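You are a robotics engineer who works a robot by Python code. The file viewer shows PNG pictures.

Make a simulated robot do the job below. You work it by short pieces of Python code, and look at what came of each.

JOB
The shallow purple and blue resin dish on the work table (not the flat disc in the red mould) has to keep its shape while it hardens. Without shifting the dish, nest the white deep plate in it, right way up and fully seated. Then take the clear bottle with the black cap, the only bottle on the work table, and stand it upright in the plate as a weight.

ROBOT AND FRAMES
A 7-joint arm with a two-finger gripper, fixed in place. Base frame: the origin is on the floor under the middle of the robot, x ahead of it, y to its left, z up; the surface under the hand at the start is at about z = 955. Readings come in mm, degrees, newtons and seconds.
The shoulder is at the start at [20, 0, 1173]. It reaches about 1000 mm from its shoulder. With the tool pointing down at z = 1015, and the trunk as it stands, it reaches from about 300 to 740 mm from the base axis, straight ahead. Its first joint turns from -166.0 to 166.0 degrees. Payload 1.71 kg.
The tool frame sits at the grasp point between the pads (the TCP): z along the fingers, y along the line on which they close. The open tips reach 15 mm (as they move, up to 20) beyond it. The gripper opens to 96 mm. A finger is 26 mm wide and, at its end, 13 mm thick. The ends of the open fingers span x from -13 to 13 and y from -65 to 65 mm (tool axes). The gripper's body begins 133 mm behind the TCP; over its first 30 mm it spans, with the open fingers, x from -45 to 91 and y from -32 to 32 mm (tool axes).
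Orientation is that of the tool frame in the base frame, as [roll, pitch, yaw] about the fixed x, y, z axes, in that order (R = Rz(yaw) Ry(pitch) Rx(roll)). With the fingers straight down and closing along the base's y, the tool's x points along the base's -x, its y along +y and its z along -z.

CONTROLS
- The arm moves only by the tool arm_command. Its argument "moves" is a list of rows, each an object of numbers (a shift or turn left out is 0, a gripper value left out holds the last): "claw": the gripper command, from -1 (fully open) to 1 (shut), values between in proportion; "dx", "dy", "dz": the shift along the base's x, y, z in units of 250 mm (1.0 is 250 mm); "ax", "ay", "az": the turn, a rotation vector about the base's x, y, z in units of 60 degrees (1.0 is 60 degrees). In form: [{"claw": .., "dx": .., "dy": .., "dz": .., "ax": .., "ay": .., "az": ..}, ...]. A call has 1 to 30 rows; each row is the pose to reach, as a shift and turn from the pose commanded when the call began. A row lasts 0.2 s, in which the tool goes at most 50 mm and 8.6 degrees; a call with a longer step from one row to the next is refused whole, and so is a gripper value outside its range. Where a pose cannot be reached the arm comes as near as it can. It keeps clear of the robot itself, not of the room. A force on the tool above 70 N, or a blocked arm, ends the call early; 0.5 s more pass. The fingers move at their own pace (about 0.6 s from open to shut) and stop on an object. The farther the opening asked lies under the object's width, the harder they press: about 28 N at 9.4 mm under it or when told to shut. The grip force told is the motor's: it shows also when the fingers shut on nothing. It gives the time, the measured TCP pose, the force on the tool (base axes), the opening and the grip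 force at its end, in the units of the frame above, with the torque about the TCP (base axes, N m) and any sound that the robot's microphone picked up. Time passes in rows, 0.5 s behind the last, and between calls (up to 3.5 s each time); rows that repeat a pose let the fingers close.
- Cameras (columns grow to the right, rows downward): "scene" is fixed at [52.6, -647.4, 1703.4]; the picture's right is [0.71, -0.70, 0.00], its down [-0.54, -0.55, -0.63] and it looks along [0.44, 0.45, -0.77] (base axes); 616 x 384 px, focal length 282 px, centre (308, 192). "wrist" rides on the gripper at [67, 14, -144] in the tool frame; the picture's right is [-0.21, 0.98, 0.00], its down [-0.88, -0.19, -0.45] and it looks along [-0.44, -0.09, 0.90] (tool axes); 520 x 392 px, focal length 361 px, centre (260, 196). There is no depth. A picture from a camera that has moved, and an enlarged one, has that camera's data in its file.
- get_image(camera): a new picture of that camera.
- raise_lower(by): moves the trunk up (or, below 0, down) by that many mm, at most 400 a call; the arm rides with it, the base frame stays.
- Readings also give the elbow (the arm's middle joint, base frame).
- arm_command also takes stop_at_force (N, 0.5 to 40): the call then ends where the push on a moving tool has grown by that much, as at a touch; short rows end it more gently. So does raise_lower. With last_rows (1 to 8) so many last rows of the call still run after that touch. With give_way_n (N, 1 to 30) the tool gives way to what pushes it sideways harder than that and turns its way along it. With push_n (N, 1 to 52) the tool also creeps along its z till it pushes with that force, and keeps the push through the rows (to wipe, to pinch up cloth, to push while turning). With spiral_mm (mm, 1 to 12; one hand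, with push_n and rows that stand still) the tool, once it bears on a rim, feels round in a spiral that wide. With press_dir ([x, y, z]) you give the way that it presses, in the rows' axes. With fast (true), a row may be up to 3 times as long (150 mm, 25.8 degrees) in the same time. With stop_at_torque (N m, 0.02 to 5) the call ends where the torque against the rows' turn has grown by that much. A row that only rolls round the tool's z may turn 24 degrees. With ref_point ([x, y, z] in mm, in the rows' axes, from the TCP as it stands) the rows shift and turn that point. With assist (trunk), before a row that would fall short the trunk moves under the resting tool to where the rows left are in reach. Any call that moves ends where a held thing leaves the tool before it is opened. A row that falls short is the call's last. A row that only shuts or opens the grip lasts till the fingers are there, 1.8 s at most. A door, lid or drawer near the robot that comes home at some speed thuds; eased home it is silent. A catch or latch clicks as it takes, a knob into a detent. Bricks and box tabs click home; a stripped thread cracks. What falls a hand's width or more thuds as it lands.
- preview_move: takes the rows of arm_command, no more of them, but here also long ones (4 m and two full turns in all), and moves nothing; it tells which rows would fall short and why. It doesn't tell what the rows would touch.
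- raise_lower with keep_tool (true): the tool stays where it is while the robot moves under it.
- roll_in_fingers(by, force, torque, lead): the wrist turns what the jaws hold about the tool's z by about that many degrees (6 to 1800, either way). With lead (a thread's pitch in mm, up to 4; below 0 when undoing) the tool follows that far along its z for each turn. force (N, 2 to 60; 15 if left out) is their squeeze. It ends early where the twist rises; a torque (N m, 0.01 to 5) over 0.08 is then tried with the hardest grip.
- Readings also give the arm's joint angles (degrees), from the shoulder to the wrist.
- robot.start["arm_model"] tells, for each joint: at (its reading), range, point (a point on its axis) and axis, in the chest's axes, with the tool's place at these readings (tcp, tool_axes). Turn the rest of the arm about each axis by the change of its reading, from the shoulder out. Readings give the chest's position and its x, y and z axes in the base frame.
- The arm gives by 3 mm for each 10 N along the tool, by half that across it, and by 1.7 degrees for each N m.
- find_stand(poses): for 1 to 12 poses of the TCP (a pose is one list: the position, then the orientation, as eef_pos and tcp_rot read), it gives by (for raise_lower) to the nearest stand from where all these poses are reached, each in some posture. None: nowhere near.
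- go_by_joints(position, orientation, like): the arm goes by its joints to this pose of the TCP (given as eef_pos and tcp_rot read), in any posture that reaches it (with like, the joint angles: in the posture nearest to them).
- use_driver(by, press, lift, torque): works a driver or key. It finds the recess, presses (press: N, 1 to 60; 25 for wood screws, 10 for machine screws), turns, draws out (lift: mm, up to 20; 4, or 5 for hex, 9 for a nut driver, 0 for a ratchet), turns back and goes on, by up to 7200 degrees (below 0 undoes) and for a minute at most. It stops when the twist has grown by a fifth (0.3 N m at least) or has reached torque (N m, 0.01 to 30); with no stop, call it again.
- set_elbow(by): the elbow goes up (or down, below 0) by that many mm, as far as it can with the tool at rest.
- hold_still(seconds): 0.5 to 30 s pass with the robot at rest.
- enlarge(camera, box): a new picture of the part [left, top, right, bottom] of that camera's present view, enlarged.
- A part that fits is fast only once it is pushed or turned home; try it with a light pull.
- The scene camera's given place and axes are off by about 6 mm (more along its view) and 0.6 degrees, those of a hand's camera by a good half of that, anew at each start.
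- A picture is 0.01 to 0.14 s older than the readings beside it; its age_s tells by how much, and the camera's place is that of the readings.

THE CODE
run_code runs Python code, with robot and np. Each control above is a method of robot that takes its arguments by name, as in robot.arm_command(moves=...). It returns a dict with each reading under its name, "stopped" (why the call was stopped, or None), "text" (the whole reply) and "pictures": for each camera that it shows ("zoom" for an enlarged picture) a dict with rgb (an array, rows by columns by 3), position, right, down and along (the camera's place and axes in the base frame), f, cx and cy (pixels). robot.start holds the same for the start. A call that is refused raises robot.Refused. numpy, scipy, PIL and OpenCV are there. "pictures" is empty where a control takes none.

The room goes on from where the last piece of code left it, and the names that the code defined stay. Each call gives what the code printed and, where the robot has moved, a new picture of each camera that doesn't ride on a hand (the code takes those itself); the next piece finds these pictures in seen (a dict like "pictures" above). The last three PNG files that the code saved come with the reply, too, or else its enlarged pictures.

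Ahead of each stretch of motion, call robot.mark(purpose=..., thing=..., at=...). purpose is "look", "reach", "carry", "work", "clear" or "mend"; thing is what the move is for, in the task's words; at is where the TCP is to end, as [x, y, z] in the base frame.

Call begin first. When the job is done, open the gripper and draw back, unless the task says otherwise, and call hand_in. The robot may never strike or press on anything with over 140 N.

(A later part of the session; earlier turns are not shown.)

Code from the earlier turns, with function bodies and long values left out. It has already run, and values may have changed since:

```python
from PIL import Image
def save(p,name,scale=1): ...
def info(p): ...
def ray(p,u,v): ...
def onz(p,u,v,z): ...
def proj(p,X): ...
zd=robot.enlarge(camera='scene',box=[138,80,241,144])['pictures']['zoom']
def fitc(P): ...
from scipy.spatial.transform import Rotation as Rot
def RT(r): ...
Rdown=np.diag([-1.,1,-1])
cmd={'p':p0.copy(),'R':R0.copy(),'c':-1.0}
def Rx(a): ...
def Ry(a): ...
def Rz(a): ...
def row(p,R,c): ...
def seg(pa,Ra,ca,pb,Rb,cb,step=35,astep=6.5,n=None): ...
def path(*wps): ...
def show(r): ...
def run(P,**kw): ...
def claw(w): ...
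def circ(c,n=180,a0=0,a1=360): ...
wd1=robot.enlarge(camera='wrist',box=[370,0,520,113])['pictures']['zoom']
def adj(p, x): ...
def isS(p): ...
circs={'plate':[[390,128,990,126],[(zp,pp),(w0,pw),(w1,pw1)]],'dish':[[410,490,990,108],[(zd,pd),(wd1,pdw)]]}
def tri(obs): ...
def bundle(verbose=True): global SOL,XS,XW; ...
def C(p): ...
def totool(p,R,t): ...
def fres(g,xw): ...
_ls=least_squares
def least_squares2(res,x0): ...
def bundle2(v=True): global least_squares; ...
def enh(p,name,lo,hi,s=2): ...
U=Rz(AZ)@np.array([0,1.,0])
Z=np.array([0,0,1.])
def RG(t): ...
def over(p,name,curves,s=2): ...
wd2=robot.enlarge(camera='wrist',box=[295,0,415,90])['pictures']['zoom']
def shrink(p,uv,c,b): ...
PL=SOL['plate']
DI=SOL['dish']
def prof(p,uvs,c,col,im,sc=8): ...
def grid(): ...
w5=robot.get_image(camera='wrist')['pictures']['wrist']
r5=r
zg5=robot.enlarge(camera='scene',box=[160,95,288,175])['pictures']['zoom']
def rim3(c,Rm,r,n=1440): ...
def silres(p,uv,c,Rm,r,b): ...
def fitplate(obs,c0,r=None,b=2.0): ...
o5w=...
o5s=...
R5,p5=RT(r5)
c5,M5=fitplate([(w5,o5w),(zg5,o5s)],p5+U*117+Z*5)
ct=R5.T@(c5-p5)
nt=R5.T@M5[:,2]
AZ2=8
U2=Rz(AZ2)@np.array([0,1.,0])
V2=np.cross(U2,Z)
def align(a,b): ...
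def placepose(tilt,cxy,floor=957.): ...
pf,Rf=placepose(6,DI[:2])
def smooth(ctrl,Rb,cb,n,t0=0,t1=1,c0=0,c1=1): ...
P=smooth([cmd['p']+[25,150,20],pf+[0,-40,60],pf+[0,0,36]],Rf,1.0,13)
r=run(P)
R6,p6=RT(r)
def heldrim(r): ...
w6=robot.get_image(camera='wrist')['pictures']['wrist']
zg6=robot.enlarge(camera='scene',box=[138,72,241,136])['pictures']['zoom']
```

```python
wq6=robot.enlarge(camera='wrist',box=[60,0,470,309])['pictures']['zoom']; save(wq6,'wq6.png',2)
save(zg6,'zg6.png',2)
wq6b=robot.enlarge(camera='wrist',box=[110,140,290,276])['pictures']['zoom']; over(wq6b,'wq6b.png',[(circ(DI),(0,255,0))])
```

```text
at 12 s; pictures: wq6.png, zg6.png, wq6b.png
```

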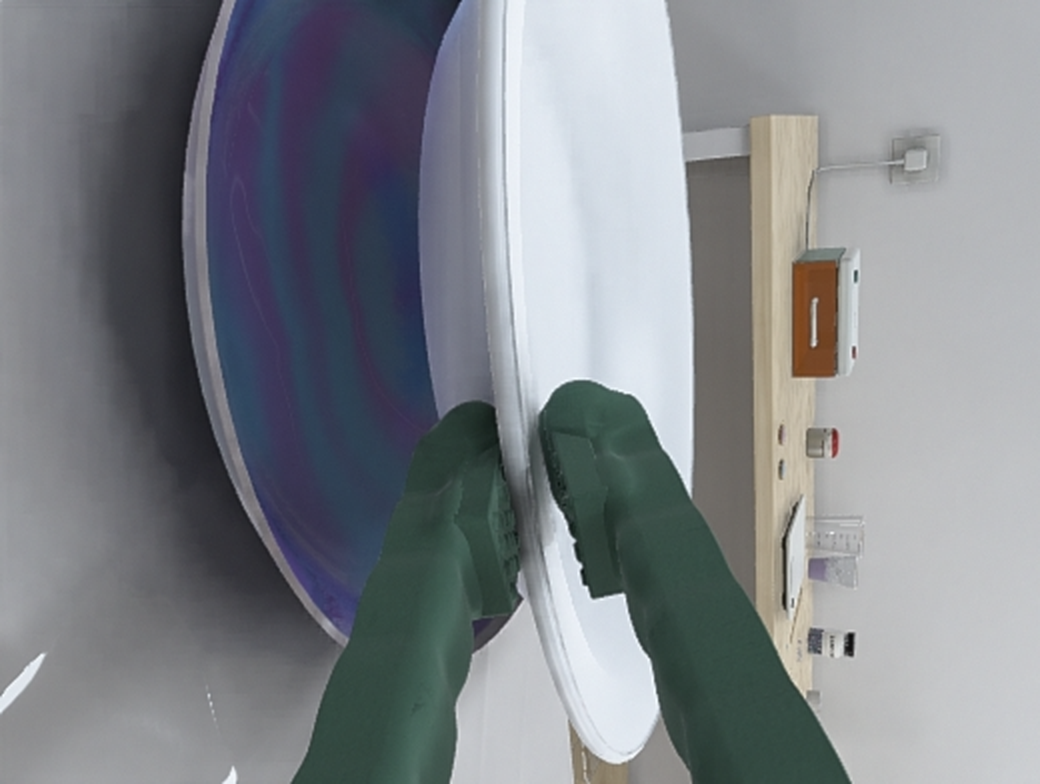

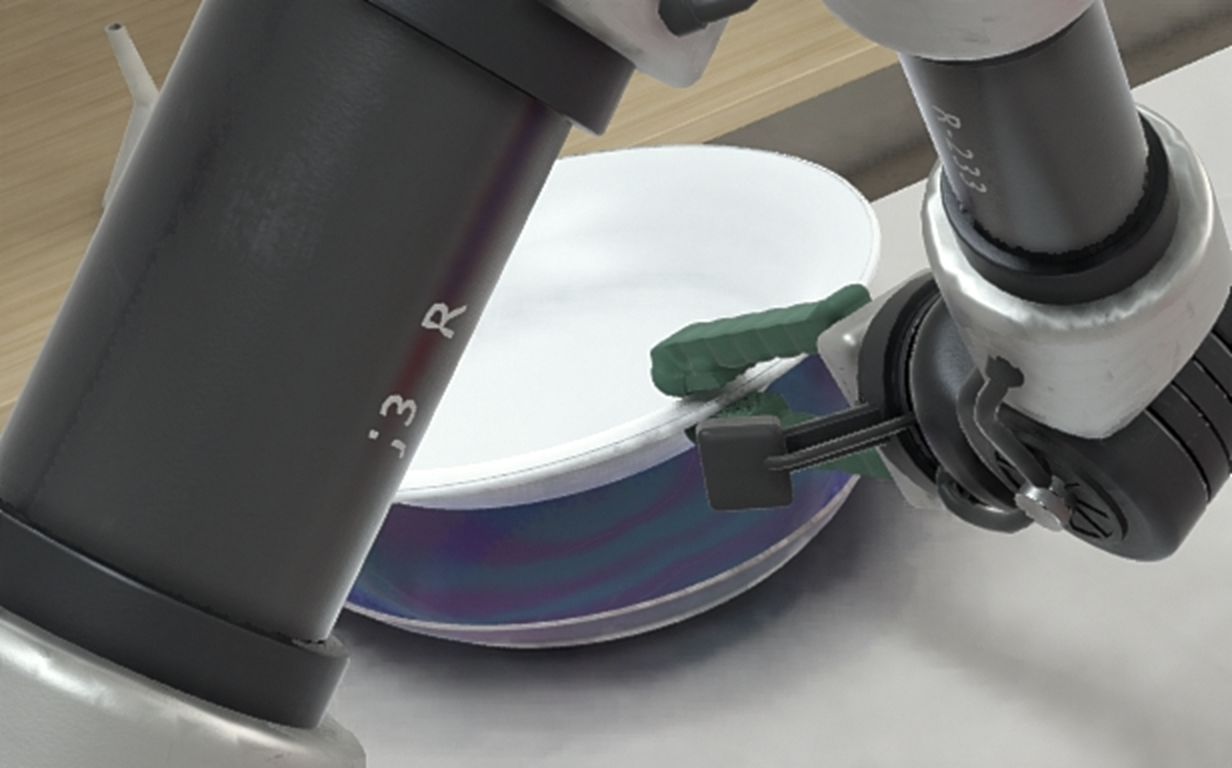

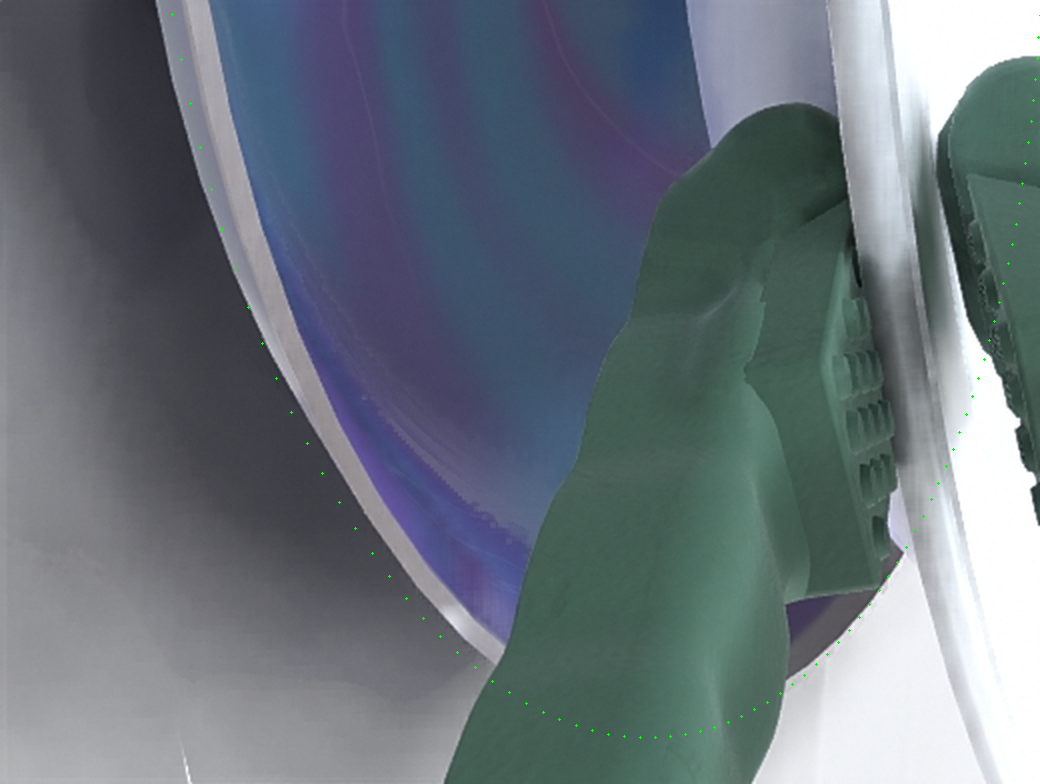

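```python
circs['dish'][1].append((wq6,np.array([(223,5),(205,90),(196,200),(198,300)])/2))
circs['dish'][1].append((wq6b,np.array([(187,10),(213,140),(258,290),(305,415),(370,530),(440,613),(492,660),(795,676),(845,635),(897,562)])/2))
bundle2(True);DI=SOL['dish'];PL=SOL['plate']
o6w=[(479,5),(477,100),(480,220),(490,360),(524,590),(550,680),(585,745),(617,763),(645,745),(692,480),(694,380),(692,260),(684,140),(667,10)]
o6s=[(570,157),(680,144),(780,152),(845,180),(874,215),(881,248),(873,282),(640,455),(560,480),(480,495),(410,503)]
fitplate([(wq6,o6w)],p6+R6@ct)
c6,M6=fitplate([(wq6,o6w),(zg6,o6s)],p6+R6@ct)
ct=R6.T@(c6-p6);nt=R6.T@M6[:,2];print(ct,np.degrees(np.arcsin(nt)))
pf,Rf=placepose(6,DI[:2]);print(pf,Rot.from_matrix(Rf).as_euler('xyz',degrees=True))
im=grid()
prof(wd2,[(470,585),(520,625),(570,665),(610,700)],DI,(0,0,255),im)
prof(wd1,[(510,5),(480,120),(462,280),(468,420),(500,540),(560,640)],DI,(0,150,255),im)
prof(zd,[(430,543),(540,552),(680,527),(780,470)],DI,(0,150,0),im)
prof(wq6,[(183,220),(187,320),(192,130)],DI,(255,0,0),im)
prof(wq6b,[(370,402),(430,465),(495,522),(280,240)],DI,(0,0,0),im)
prof(wd1,[(835,150),(825,260),(800,360),(770,440)],DI,(150,0,150),im)
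Image.fromarray(im).save('prof.png')
```

```text
pad [  8.7  31.3   3.7  27.6 -22.2] [ 0.1 -0.  -0.2 -0.1  0.  -0.1  0.1  0.  -0.1  0.2  0.   0.1]
scene [-2.83  0.55  4.76  0.35 -0.49 -0.15] wrist [-4.09 -1.52  3.04  0.09 -0.42 -0.13] cost 32.75212031149915
plate [387.8 120.4 987.5 123.3] +- [1.8 0.9 0.8 0.3]
dish [411.8 501.5 979.8 111.4] +- [2.  1.6 1.  0.4]
hn [ 477.7 -192.7 1011.4] +- [2.1 1.3 1.8]
hf [ 720.2 -160.2 1014.4] +- [2.9 1.4 2. ]
gold [ 659.7 -112.2  965.2] +- [2.7 1.4 2.2]
tcorner [1056.6  622.   949.1] +- [6.6 6.3 3.4]
e3 [944.4 524.  951.6] +- [6.  6.  3.5]
e1 [798.5 422.2 950.2] +- [5.8 6.5 4.2]
lab1 [ 793.9  178.6 1010.9] +- [4.3 3.  2.6]
lab2 [794.5 178.9 997.8] +- [4.4 3.1 2.7]
swirl [411.9 500.5 956.9] +- [2.4 5.5 3. ]
pa [ 392.1   21.5 1288.4] +- [1.9 1.3 1.7]
pb [ 390.2   13.4 1317.6] +- [1.9 1.3 1.7]
pc [ 408.8   13.7 1316.4] +- [2.  1.3 1.7]
lab3 [ 794.4  179.5 1103.3] +- [3.  1.8 1.2]
captop [ 823.   188.4 1157.8] +- [3.  1.7 1.2]
{('plate', 0): 0.24, ('plate', 1): 0.8, ('plate', 2): 0.61, ('plate', 3): 0.29, ('dish', 0): 0.48, ('dish', 1): 0.36, ('dish', 2): 0.62, ('dish', 3): 0.36, ('dish', 4): 0.29, ('hn', 0): 1.05, ('hn', 1): 1.01, ('hf', 0): 0.12, ('hf', 1): 0.11, ('gold', 0): 0.48, ('gold', 1): 0.48, ('tcorner', 0): 0.03, ('tcorner', 1): 0.03, ('e3', 0): 0.22, ('e3', 1): 0.2, ('e1', 0): 0.32, ('e1', 1): 0.31, ('lab1', 0): 0.03, ('lab1', 1): 0.02, ('lab2', 0): 0.11, ('lab2', 1): 0.1, ('swirl', 0): 0.02, ('swirl', 1): 0.01, ('pa', 0): 0.15, ('pa', 1): 0.16, ('pb', 0): 0.01, ('pb', 1): 0.01, ('pc', 0): 0.19, ('pc', 1): 0.19, ('lab3', 0): 0.0, ('lab3', 1): 0.0, ('captop', 0): 0.25, ('captop', 1): 0.22, ('k', 0): 4.32, ('k', 1): 1.61}
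fit [ 4.14770e+02  5.05290e+02  1.03195e+03 -6.69000e+00 -1.00000e+00] rms 0.18
fit [ 412.96  501.71 1032.85   -6.73   -1.12] rms 0.75
[  2.45242829  28.85520377 111.04567967] [ -2.89845683  74.36846517 -15.34690852]
[ 429.49740253  392.40493373 1011.47145005] [ 111.37469358    2.88503253 -171.72024632]
at 12 s; pictures: prof.png
```

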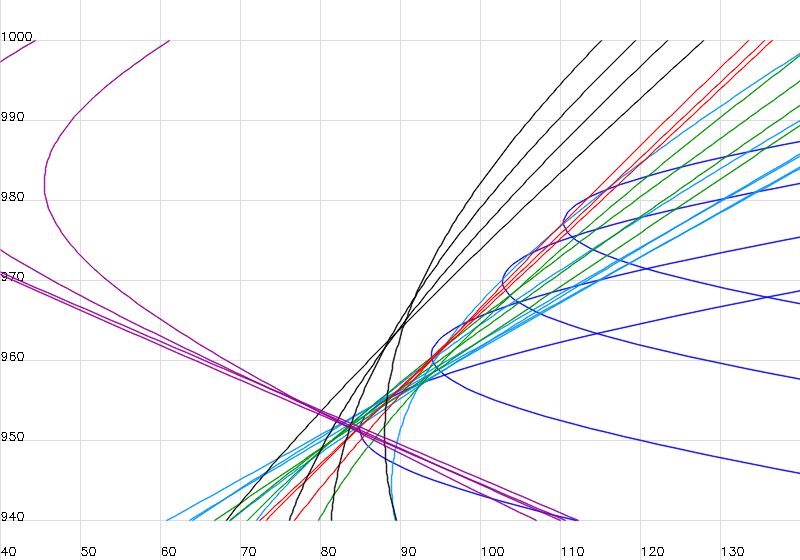

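```python
ct=np.array([1,29.3,113.0]);pf,Rf=placepose(6,DI[:2])
off=p6-cmd['p'];print(off,pf)
r=run(path(dict(p=pf-off+Z*12,R=Rf,step=9),dict(p=pf-off,step=4)),stop_at_force=3);r7=r
print(r['text'])
def look(r,tag,extra=[]):
    w=robot.get_image(camera='wrist')['pictures']['wrist']; over(w,f'w{tag}.png',[(circ(DI),(0,255,0))]+extra)
    z=robot.enlarge(camera='scene',box=[138,72,241,136])['pictures']['zoom']; over(z,f'zg{tag}.png',[(circ(DI),(0,255,0))]+extra)
    return w,z
w7,zg7=look(r,7,[(heldrim(r),(255,0,0))])
```

```text
[ 1.23504686 -0.07787916  0.87522411] [ 428.33251059  390.23252916 1011.69604918]
{'stopped': None, 'time': 13.7, 'eef_pos': [425.1, 390.7, 1011.0], 'tcp_rot': [111.6, 2.7, -171.9], 'contact_force': [0.4, 0.3, -0.4], 'moment': [-0.13, -0.01, -0.01], 'gripper_width': 3.6, 'grip_force': 25.4, 'joint angles': [-3.4, 47.8, 21.4, 118.6, 91.2, 51.0, -78.1], 'elbow': [342.7, 33.1, 1416.8], "joints allow a turn about the tool's z of": [240.0, -90.0], 'trunk travel left (down, up)': [-253.0, 133.0], 'chest position': [20.8, -0.5, 1172.3]}
time: 13.7
eef_pos: [425.1, 390.7, 1011.0]
tcp_rot: [111.6, 2.7, -171.9]
contact_force: [0.4, 0.3, -0.4]
moment: [-0.13, -0.01, -0.01]
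gripper_width: 3.6
grip_force: 25.4
joint angles: [-3.4, 47.8, 21.4, 118.6, 91.2, 51.0, -78.1]
elbow: [342.7, 33.1, 1416.8]
joints allow a turn about the tool's z of: [240.0, -90.0]
trunk travel left (down, up): [-253.0, 133.0]
chest position: [20.8, -0.5, 1172.3]
chest axes: [[0.9999, 0.0, -0.0167], [0.0, 1.0, -0.0001], [0.0167, 0.0001, 0.9999]]
at 14 s; pictures: scene, w7.png, zg7.png
```

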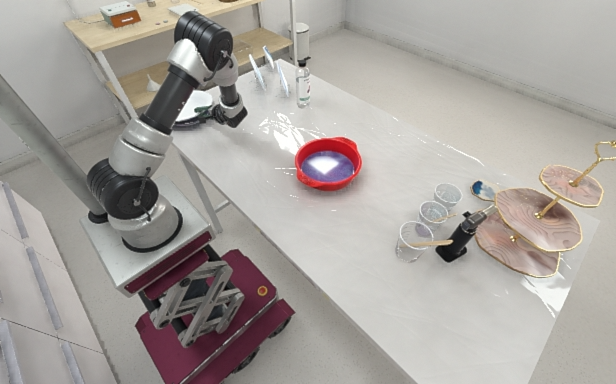

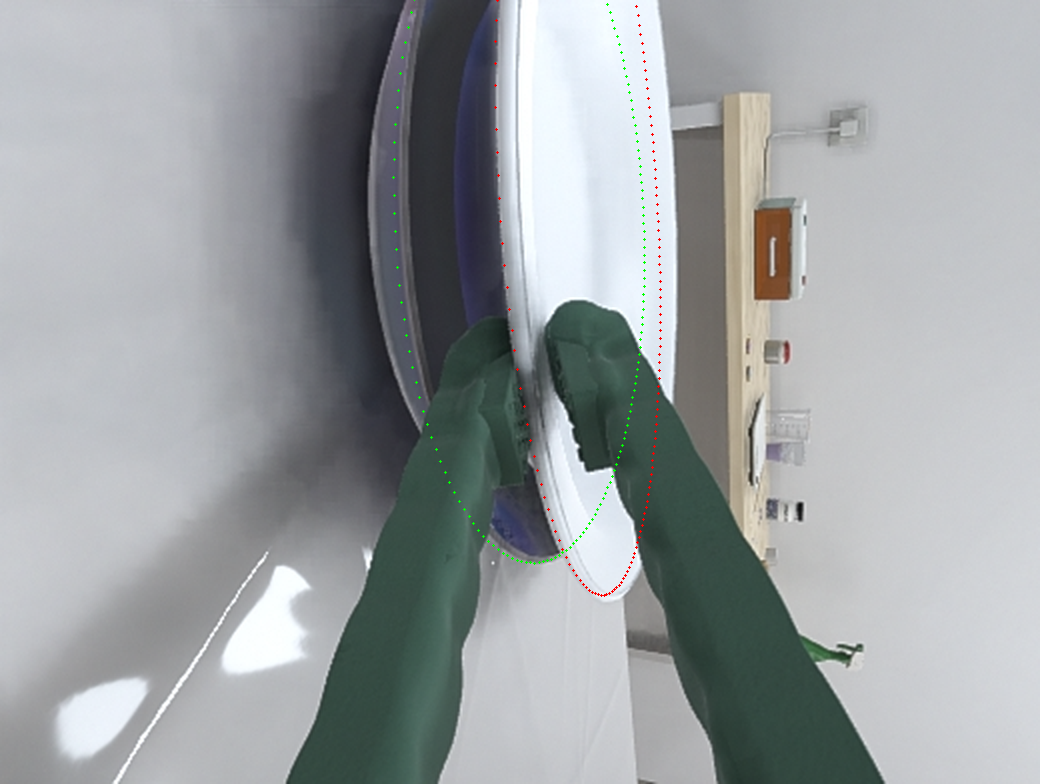

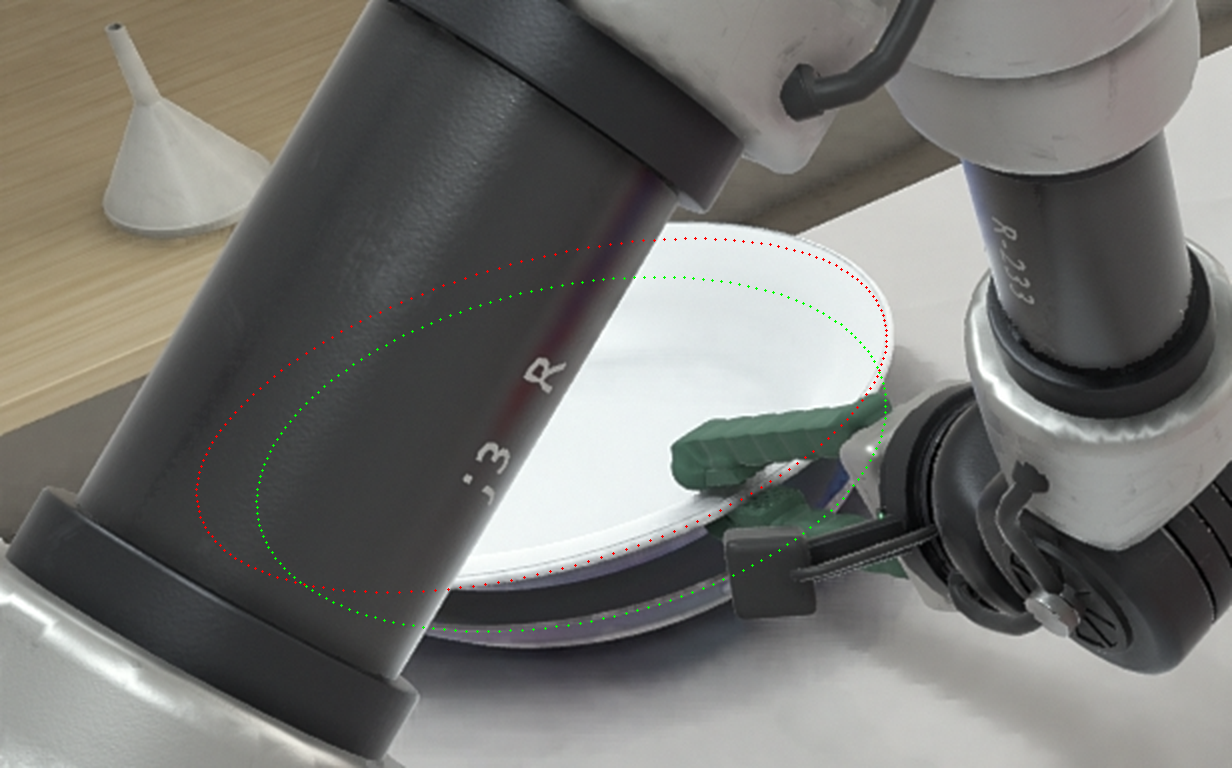

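```python
wq7=robot.enlarge(camera='wrist',box=[60,0,470,309])['pictures']['zoom']; save(wq7,'wq7.png',2)
wq7b=robot.enlarge(camera='wrist',box=[160,140,360,291])['pictures']['zoom']; save(wq7b,'wq7b.png',2)
R7,p7=RT(r7);print(totool(wq7,R7,p7)['position'],totool(wq6,R6,p6)['position'],totool(w5,R5,p5)['position'])
print(totool(wq7,R7,p7)['along'],totool(wq6,R6,p6)['along'],totool(w5,R5,p5)['along'])
```

```text
[  68.45381099   15.68028177 -144.84455297] [  68.8162587    13.98950457 -144.6852318 ] [  69.25601751   14.31834279 -144.29025989]
[-0.43462554 -0.09310295  0.89581342] [-0.43279885 -0.09355188  0.8967027 ] [-0.4340111  -0.09065864  0.89629881]
at 14 s; pictures: wq7.png, wq7b.png
```

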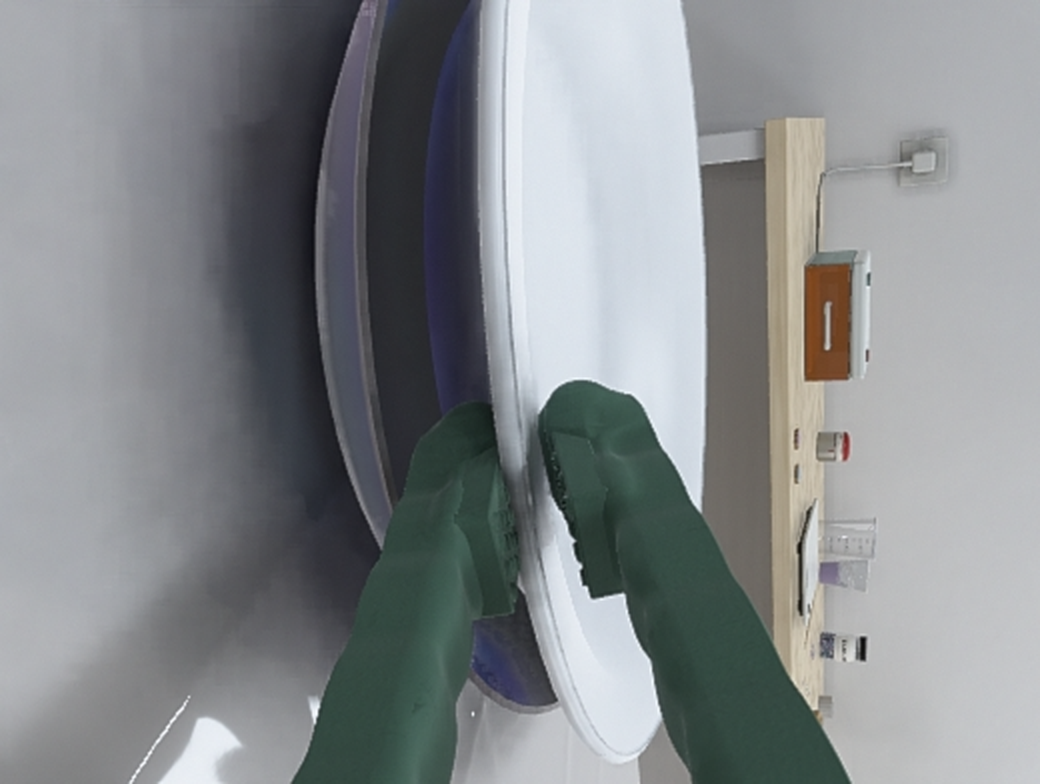

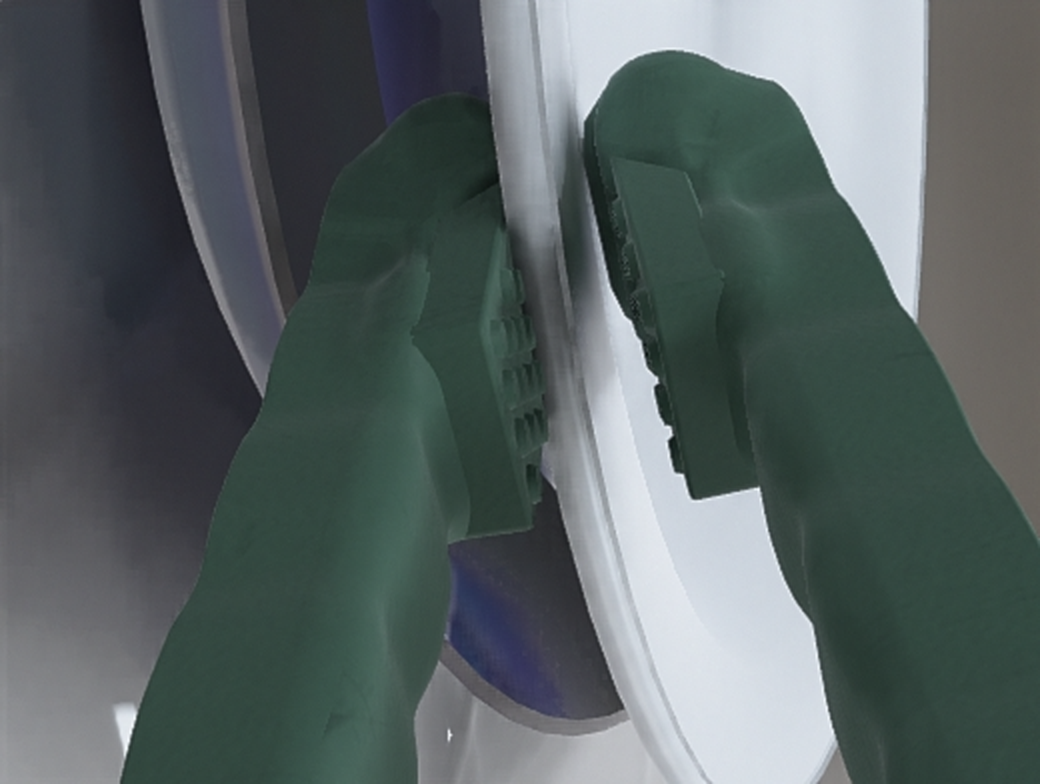

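```python
o7w=[(481,5),(478,100),(480,220),(489,360),(525,590),(550,680),(585,745),(620,764),(648,745),(702,500),(707,380),(705,260),(698,140),(683,10)]
o7s=[(675,223),(740,224),(800,235),(855,262),(884,295),(894,330),(886,375),(690,532),(620,556),(540,577),(460,589)]
for o in([(wq7,o7w)],[(wq7,o7w),(zg7,o7s)]):
    c7,M7=fitplate(o,p7+R7@ct)
    F=rim3(c7-35*M7[:,2],M7,72,360);print('base centre',c7-35*M7[:,2],'lowest',F[F[:,2].argmin()])
def fitdish(obs):
    f=lambda x:np.r_[np.concatenate([silres(p,np.array(uv)/2,x[:3],np.eye(3),DI[3],0) for p,uv in obs]),(x[2]-DI[2])/2]
    s=_ls(f,DI[:3]);print('dish',np.round(s.x,1),np.sqrt((s.fun**2).mean()).round(2));return s.x
fitdish([(wq7,[(376,10),(362,120),(358,240),(365,360),(382,480),(475,683),(500,706),(530,714),(555,708)])]);print(DI)
```

```text
fit [ 4.09390e+02  5.06810e+02  1.00087e+03 -4.80000e+00 -1.50000e-01] rms 0.11
base centre [409.48086073 503.88023445 965.9912356 ] lowest [406.97589224 575.58365382 959.9625721 ]
fit [ 4.08430e+02  5.03560e+02  1.00161e+03 -4.89000e+00 -2.00000e-01] rms 0.69
base centre [408.55649107 500.58259302 966.73784016] lowest [406.05467383 572.27668714 960.59798839]
dish [412.1 502.4 981.1] 0.39
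[411.8253071  501.47180974 979.80055351 111.37766309]
at 14 s; pictures: none, as the robot has not moved
```

```python
Rn=Rot.from_rotvec(-V2*1.0,degrees=True).as_matrix()@cmd['R']
r=run(path(dict(p=cmd['p']+[3,0,-1.8],R=Rn,n=2)),stop_at_force=3);r8=r
w8,zg8=look(r,8)
wq8=robot.enlarge(camera='wrist',box=[60,0,470,309])['pictures']['zoom']; save(wq8,'wq8.png',2)
```

```text
{'stopped': None, 'time': 15.0, 'eef_pos': [428.5, 391.1, 1009.4], 'tcp_rot': [112.4, 2.9, -171.8], 'contact_force': [0.2, -0.6, -0.6], 'moment': [-0.1, -0.01, -0.05], 'gripper_width': 3.6, 'grip_force': 25.7, 'joint angles': [-3.6, 47.8, 21.1, 118.0, 90.5, 50.5, -77.4], 'elbow': [343.8, 31.8, 1415.3], "joints allow a turn about the tool's z of": [240.0, -230.0], 'trunk travel left (down, up)': [-253.0, 133.0], 'chest position': [20.8, -0.5, 1172.3]}
at 15 s; pictures: scene, w8.png, zg8.png, wq8.png
```

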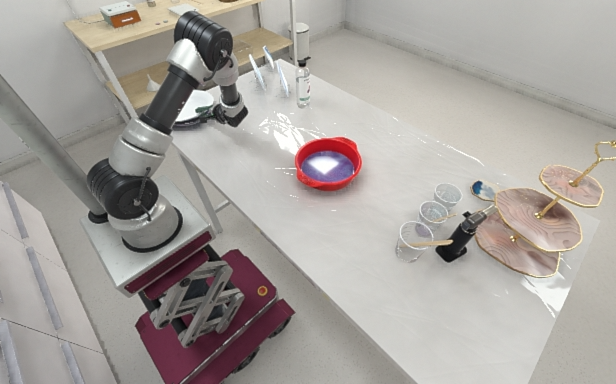

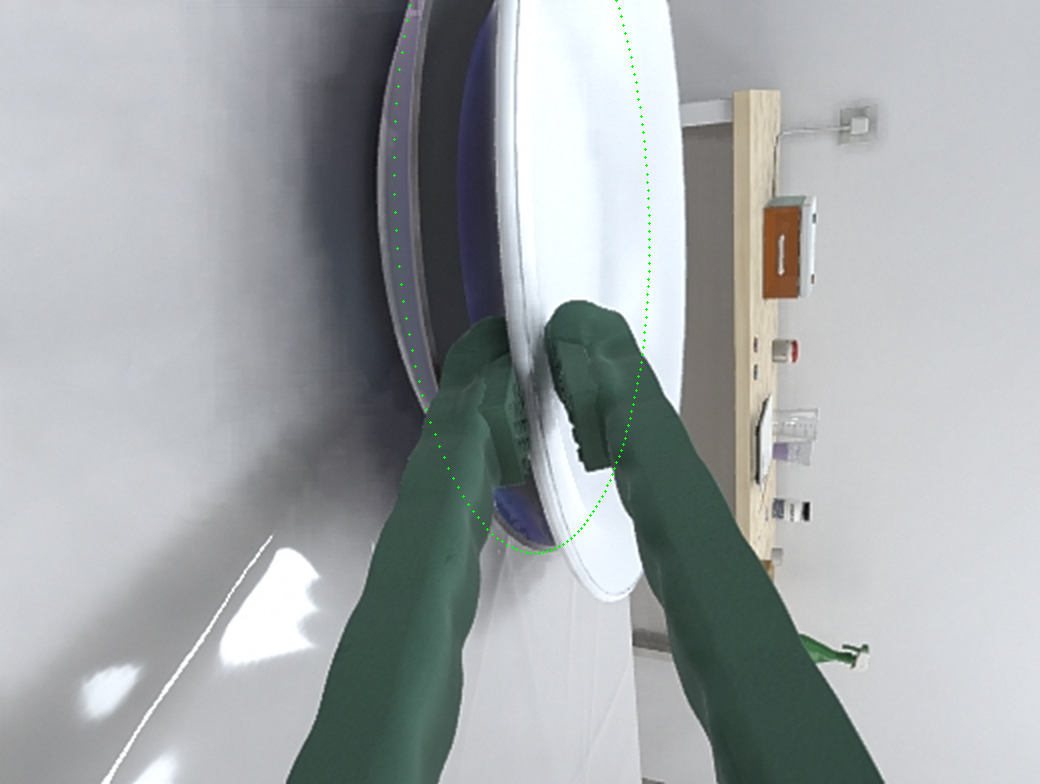

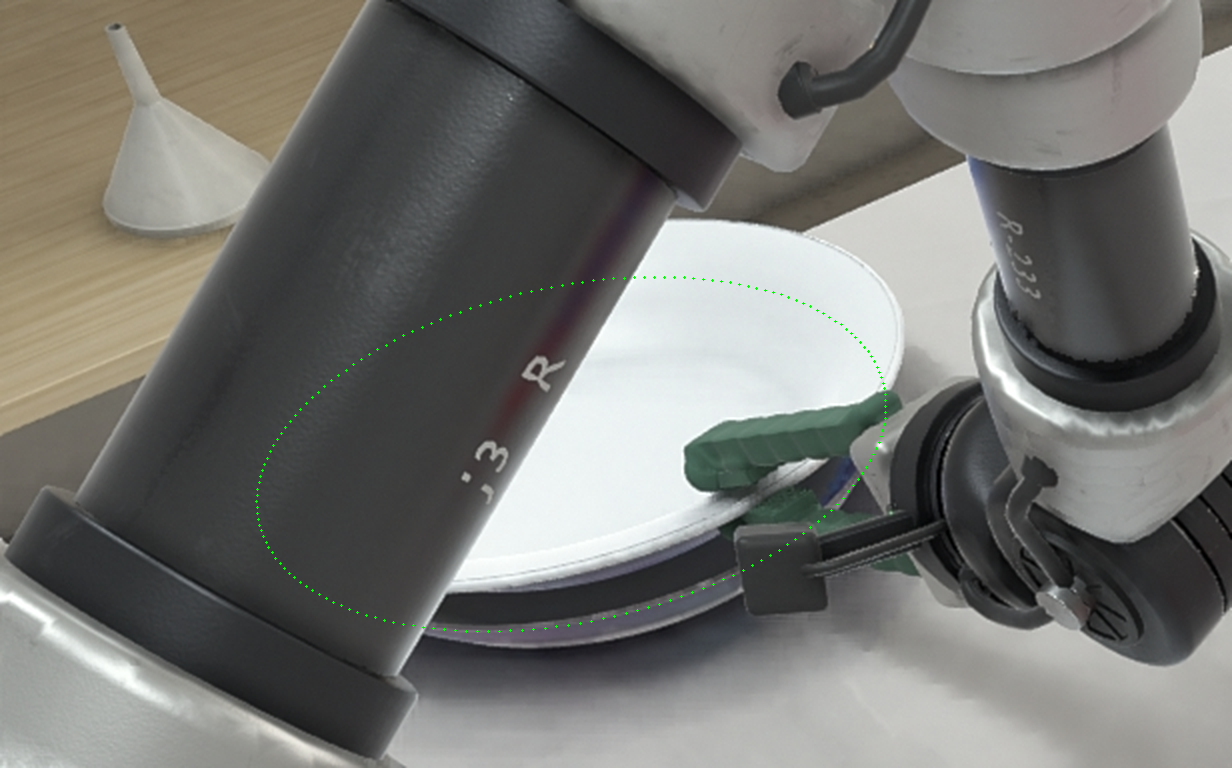

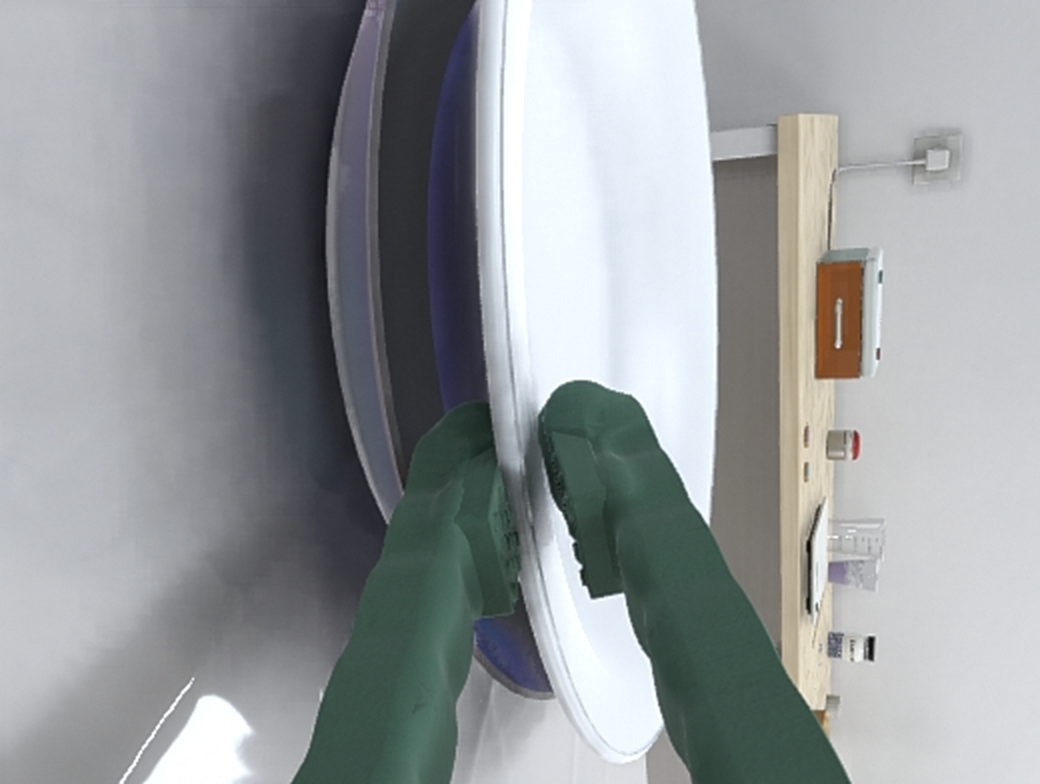

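```python
pe=cmd['p']-U2*45-Z*10
robot.mark(purpose='clear',thing='white deep plate',at=pe.round(0).tolist())
r=run(path(dict(p=cmd['p']+Z*0.8,c=claw(14),n=2)));r9=r
w9,zg9=look(r,9)
wq9=robot.enlarge(camera='wrist',box=[60,0,470,309])['pictures']['zoom']; save(wq9,'wq9.png',2)
```

```text
{'stopped': None, 'time': 15.8, 'eef_pos': [428.0, 391.1, 1009.8], 'tcp_rot': [112.7, 2.7, -171.7], 'contact_force': [-0.5, -1.0, -0.5], 'moment': [0.01, 0.02, 0.0], 'gripper_width': 13.9, 'grip_force': 0.9, 'joint angles': [-3.7, 47.6, 21.0, 118.0, 90.3, 50.3, -76.9], 'elbow': [339.7, 32.9, 1418.4], "joints allow a turn about the tool's z of": [240.0, -230.0], 'trunk travel left (down, up)': [-253.0, 133.0], 'chest position': [20.7, -0.6, 1172.3]}
at 16 s; pictures: scene, w9.png, zg9.png, wq9.png
```

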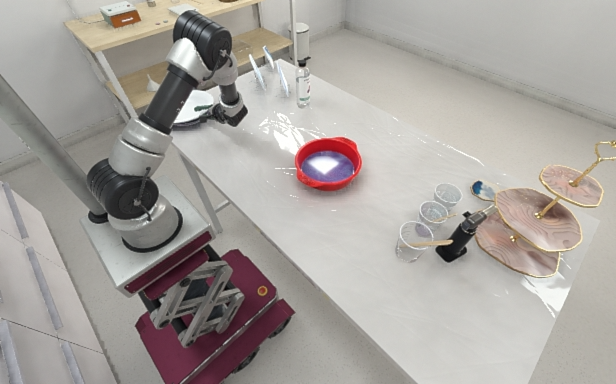

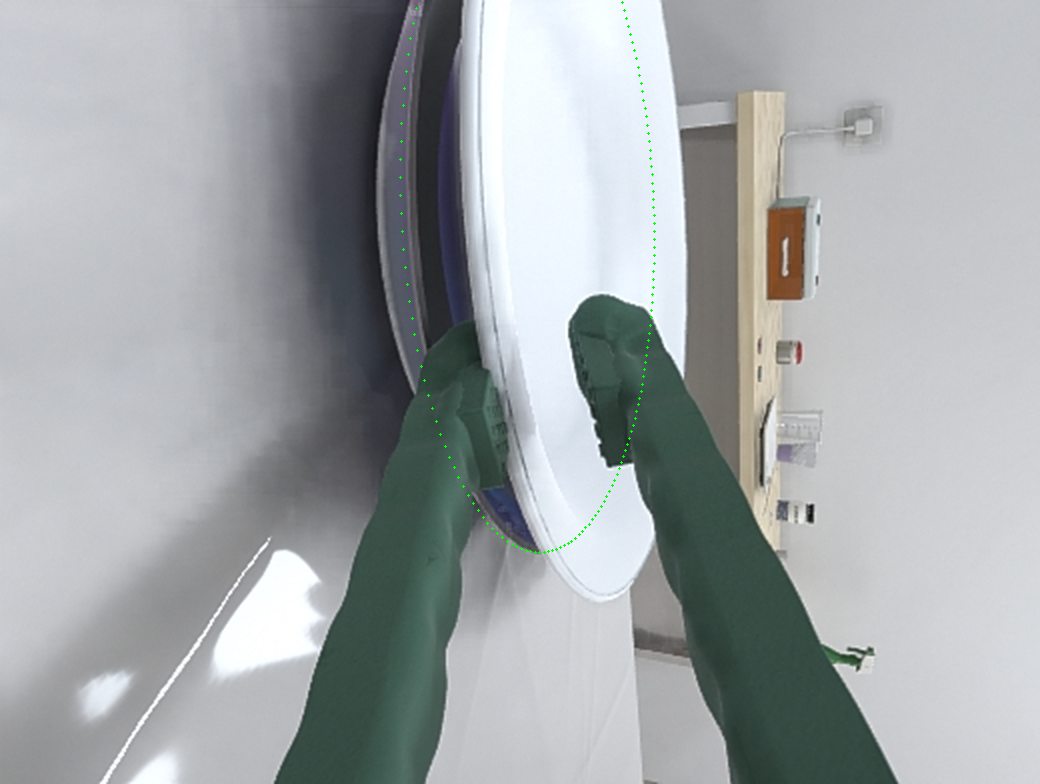

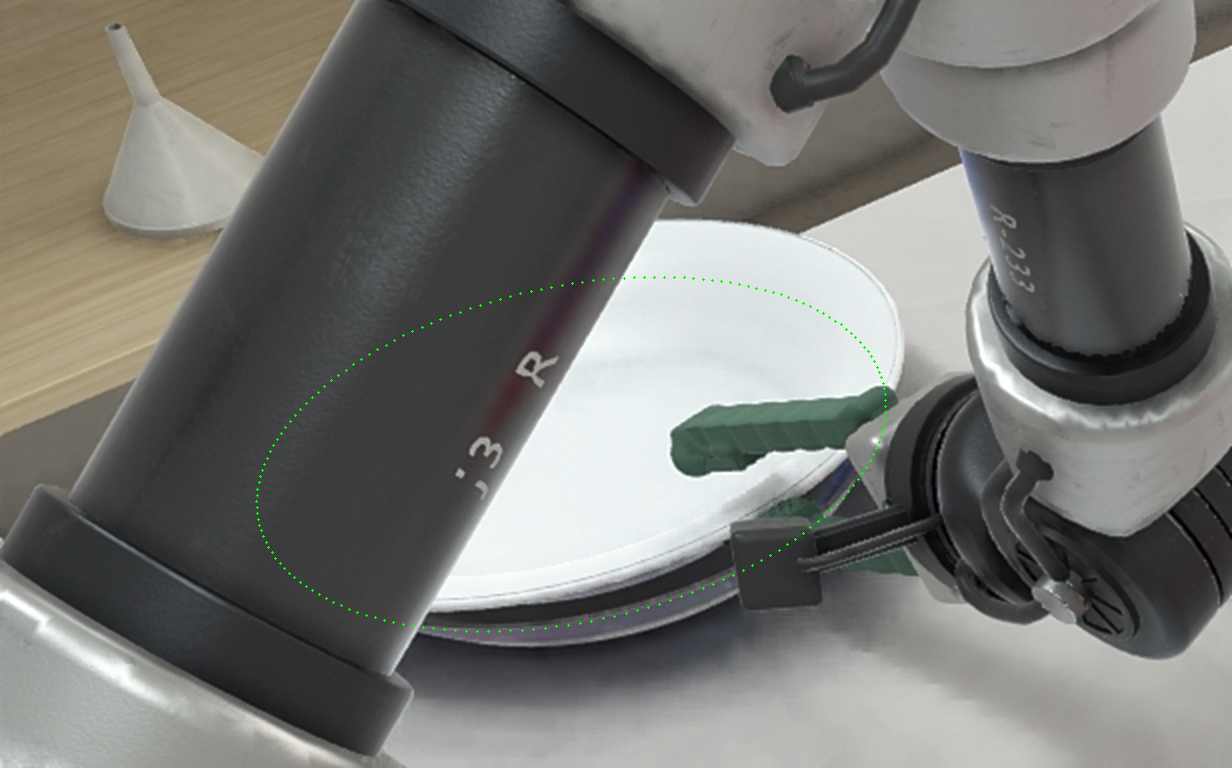

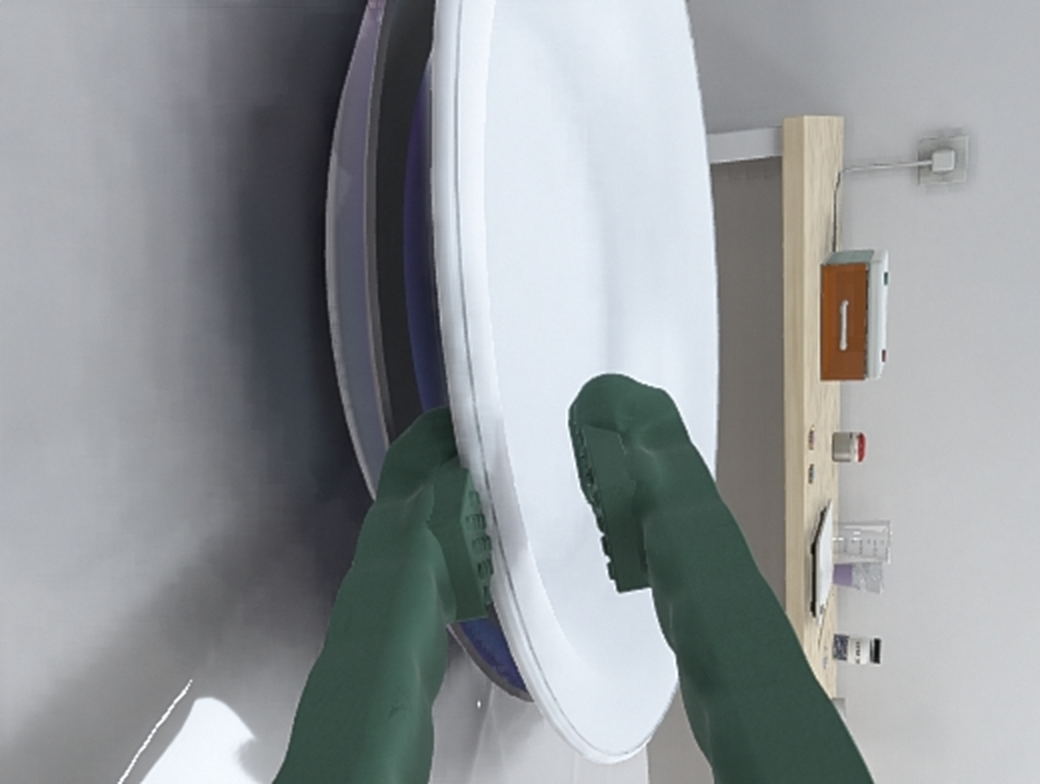

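```python
o9w=[(436,5),(431,100),(432,220),(444,360),(466,480),(500,630),(535,705),(572,750),(610,764),(645,746),(672,700),(717,470),(719,380),(716,260),(707,140),(690,10)]
o9s=[(665,221),(740,222),(810,237),(865,269),(895,308),(904,348),(898,380),(710,541),(620,577),(540,597),(440,612)]
for o in([(wq9,o9w)],[(wq9,o9w),(zg9,o9s)]):
    c9,M9=fitplate(o,c7)
    F=rim3(c9-35*M9[:,2],M9,72,360);print('base centre',c9-35*M9[:,2],'lowest',F[F[:,2].argmin()])
fitdish([(wq9,[(385,10),(370,120),(366,240),(373,360),(385,440),(455,635),(490,675),(525,699)])])
wq9b=robot.enlarge(camera='wrist',box=[160,140,360,291])['pictures']['zoom']; save(wq9b,'wq9b.png',2)
```

```text
fit [411.68 503.49 997.1   -3.15  -1.48] rms 0.27
base centre [412.58054158 501.56310774 962.16260304] lowest [382.20852714 566.6970207  957.79063309]
fit [410.86 502.14 997.57  -3.3   -1.43] rms 0.41
base centre [411.73666089 500.12750923 962.63850863] lowest [383.66047329 566.27355117 958.11868281]
dish [412.4 503.6 980.4] 0.3
at 16 s; pictures: wq9b.png
```

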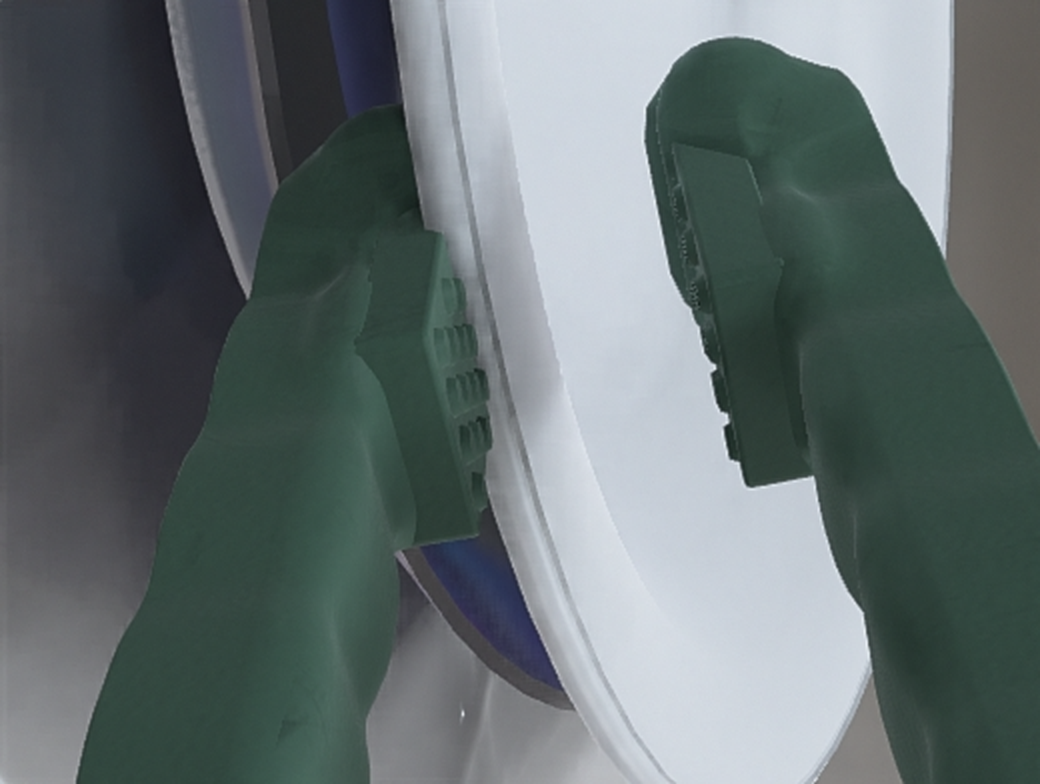

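```python
b=cmd['p'].copy()
r=run(path(dict(p=b-U2*24-Z*9,n=1),dict(p=b-U2*45-Z*9,n=1)));r10=r
w10,zg10=look(r,10)
wq10=robot.enlarge(camera='wrist',box=[60,0,470,309])['pictures']['zoom']; save(wq10,'wq10.png',2)
```

```text
{'stopped': None, 'time': 16.5, 'eef_pos': [434.9, 348.2, 1004.2], 'tcp_rot': [112.3, 2.8, -171.7], 'contact_force': [-1.0, 1.7, 4.8], 'moment': [0.05, 0.02, 0.0], 'gripper_width': 13.3, 'grip_force': 0.1, 'joint angles': [0.3, 47.8, 19.0, 119.2, 86.1, 53.4, -77.8], 'elbow': [345.8, 11.4, 1414.2], "joints allow a turn about the tool's z of": [240.0, -230.0], 'trunk travel left (down, up)': [-253.0, 133.0], 'chest position': [20.5, -0.8, 1172.3]}
at 17 s; pictures: scene, w10.png, zg10.png, wq10.png
```

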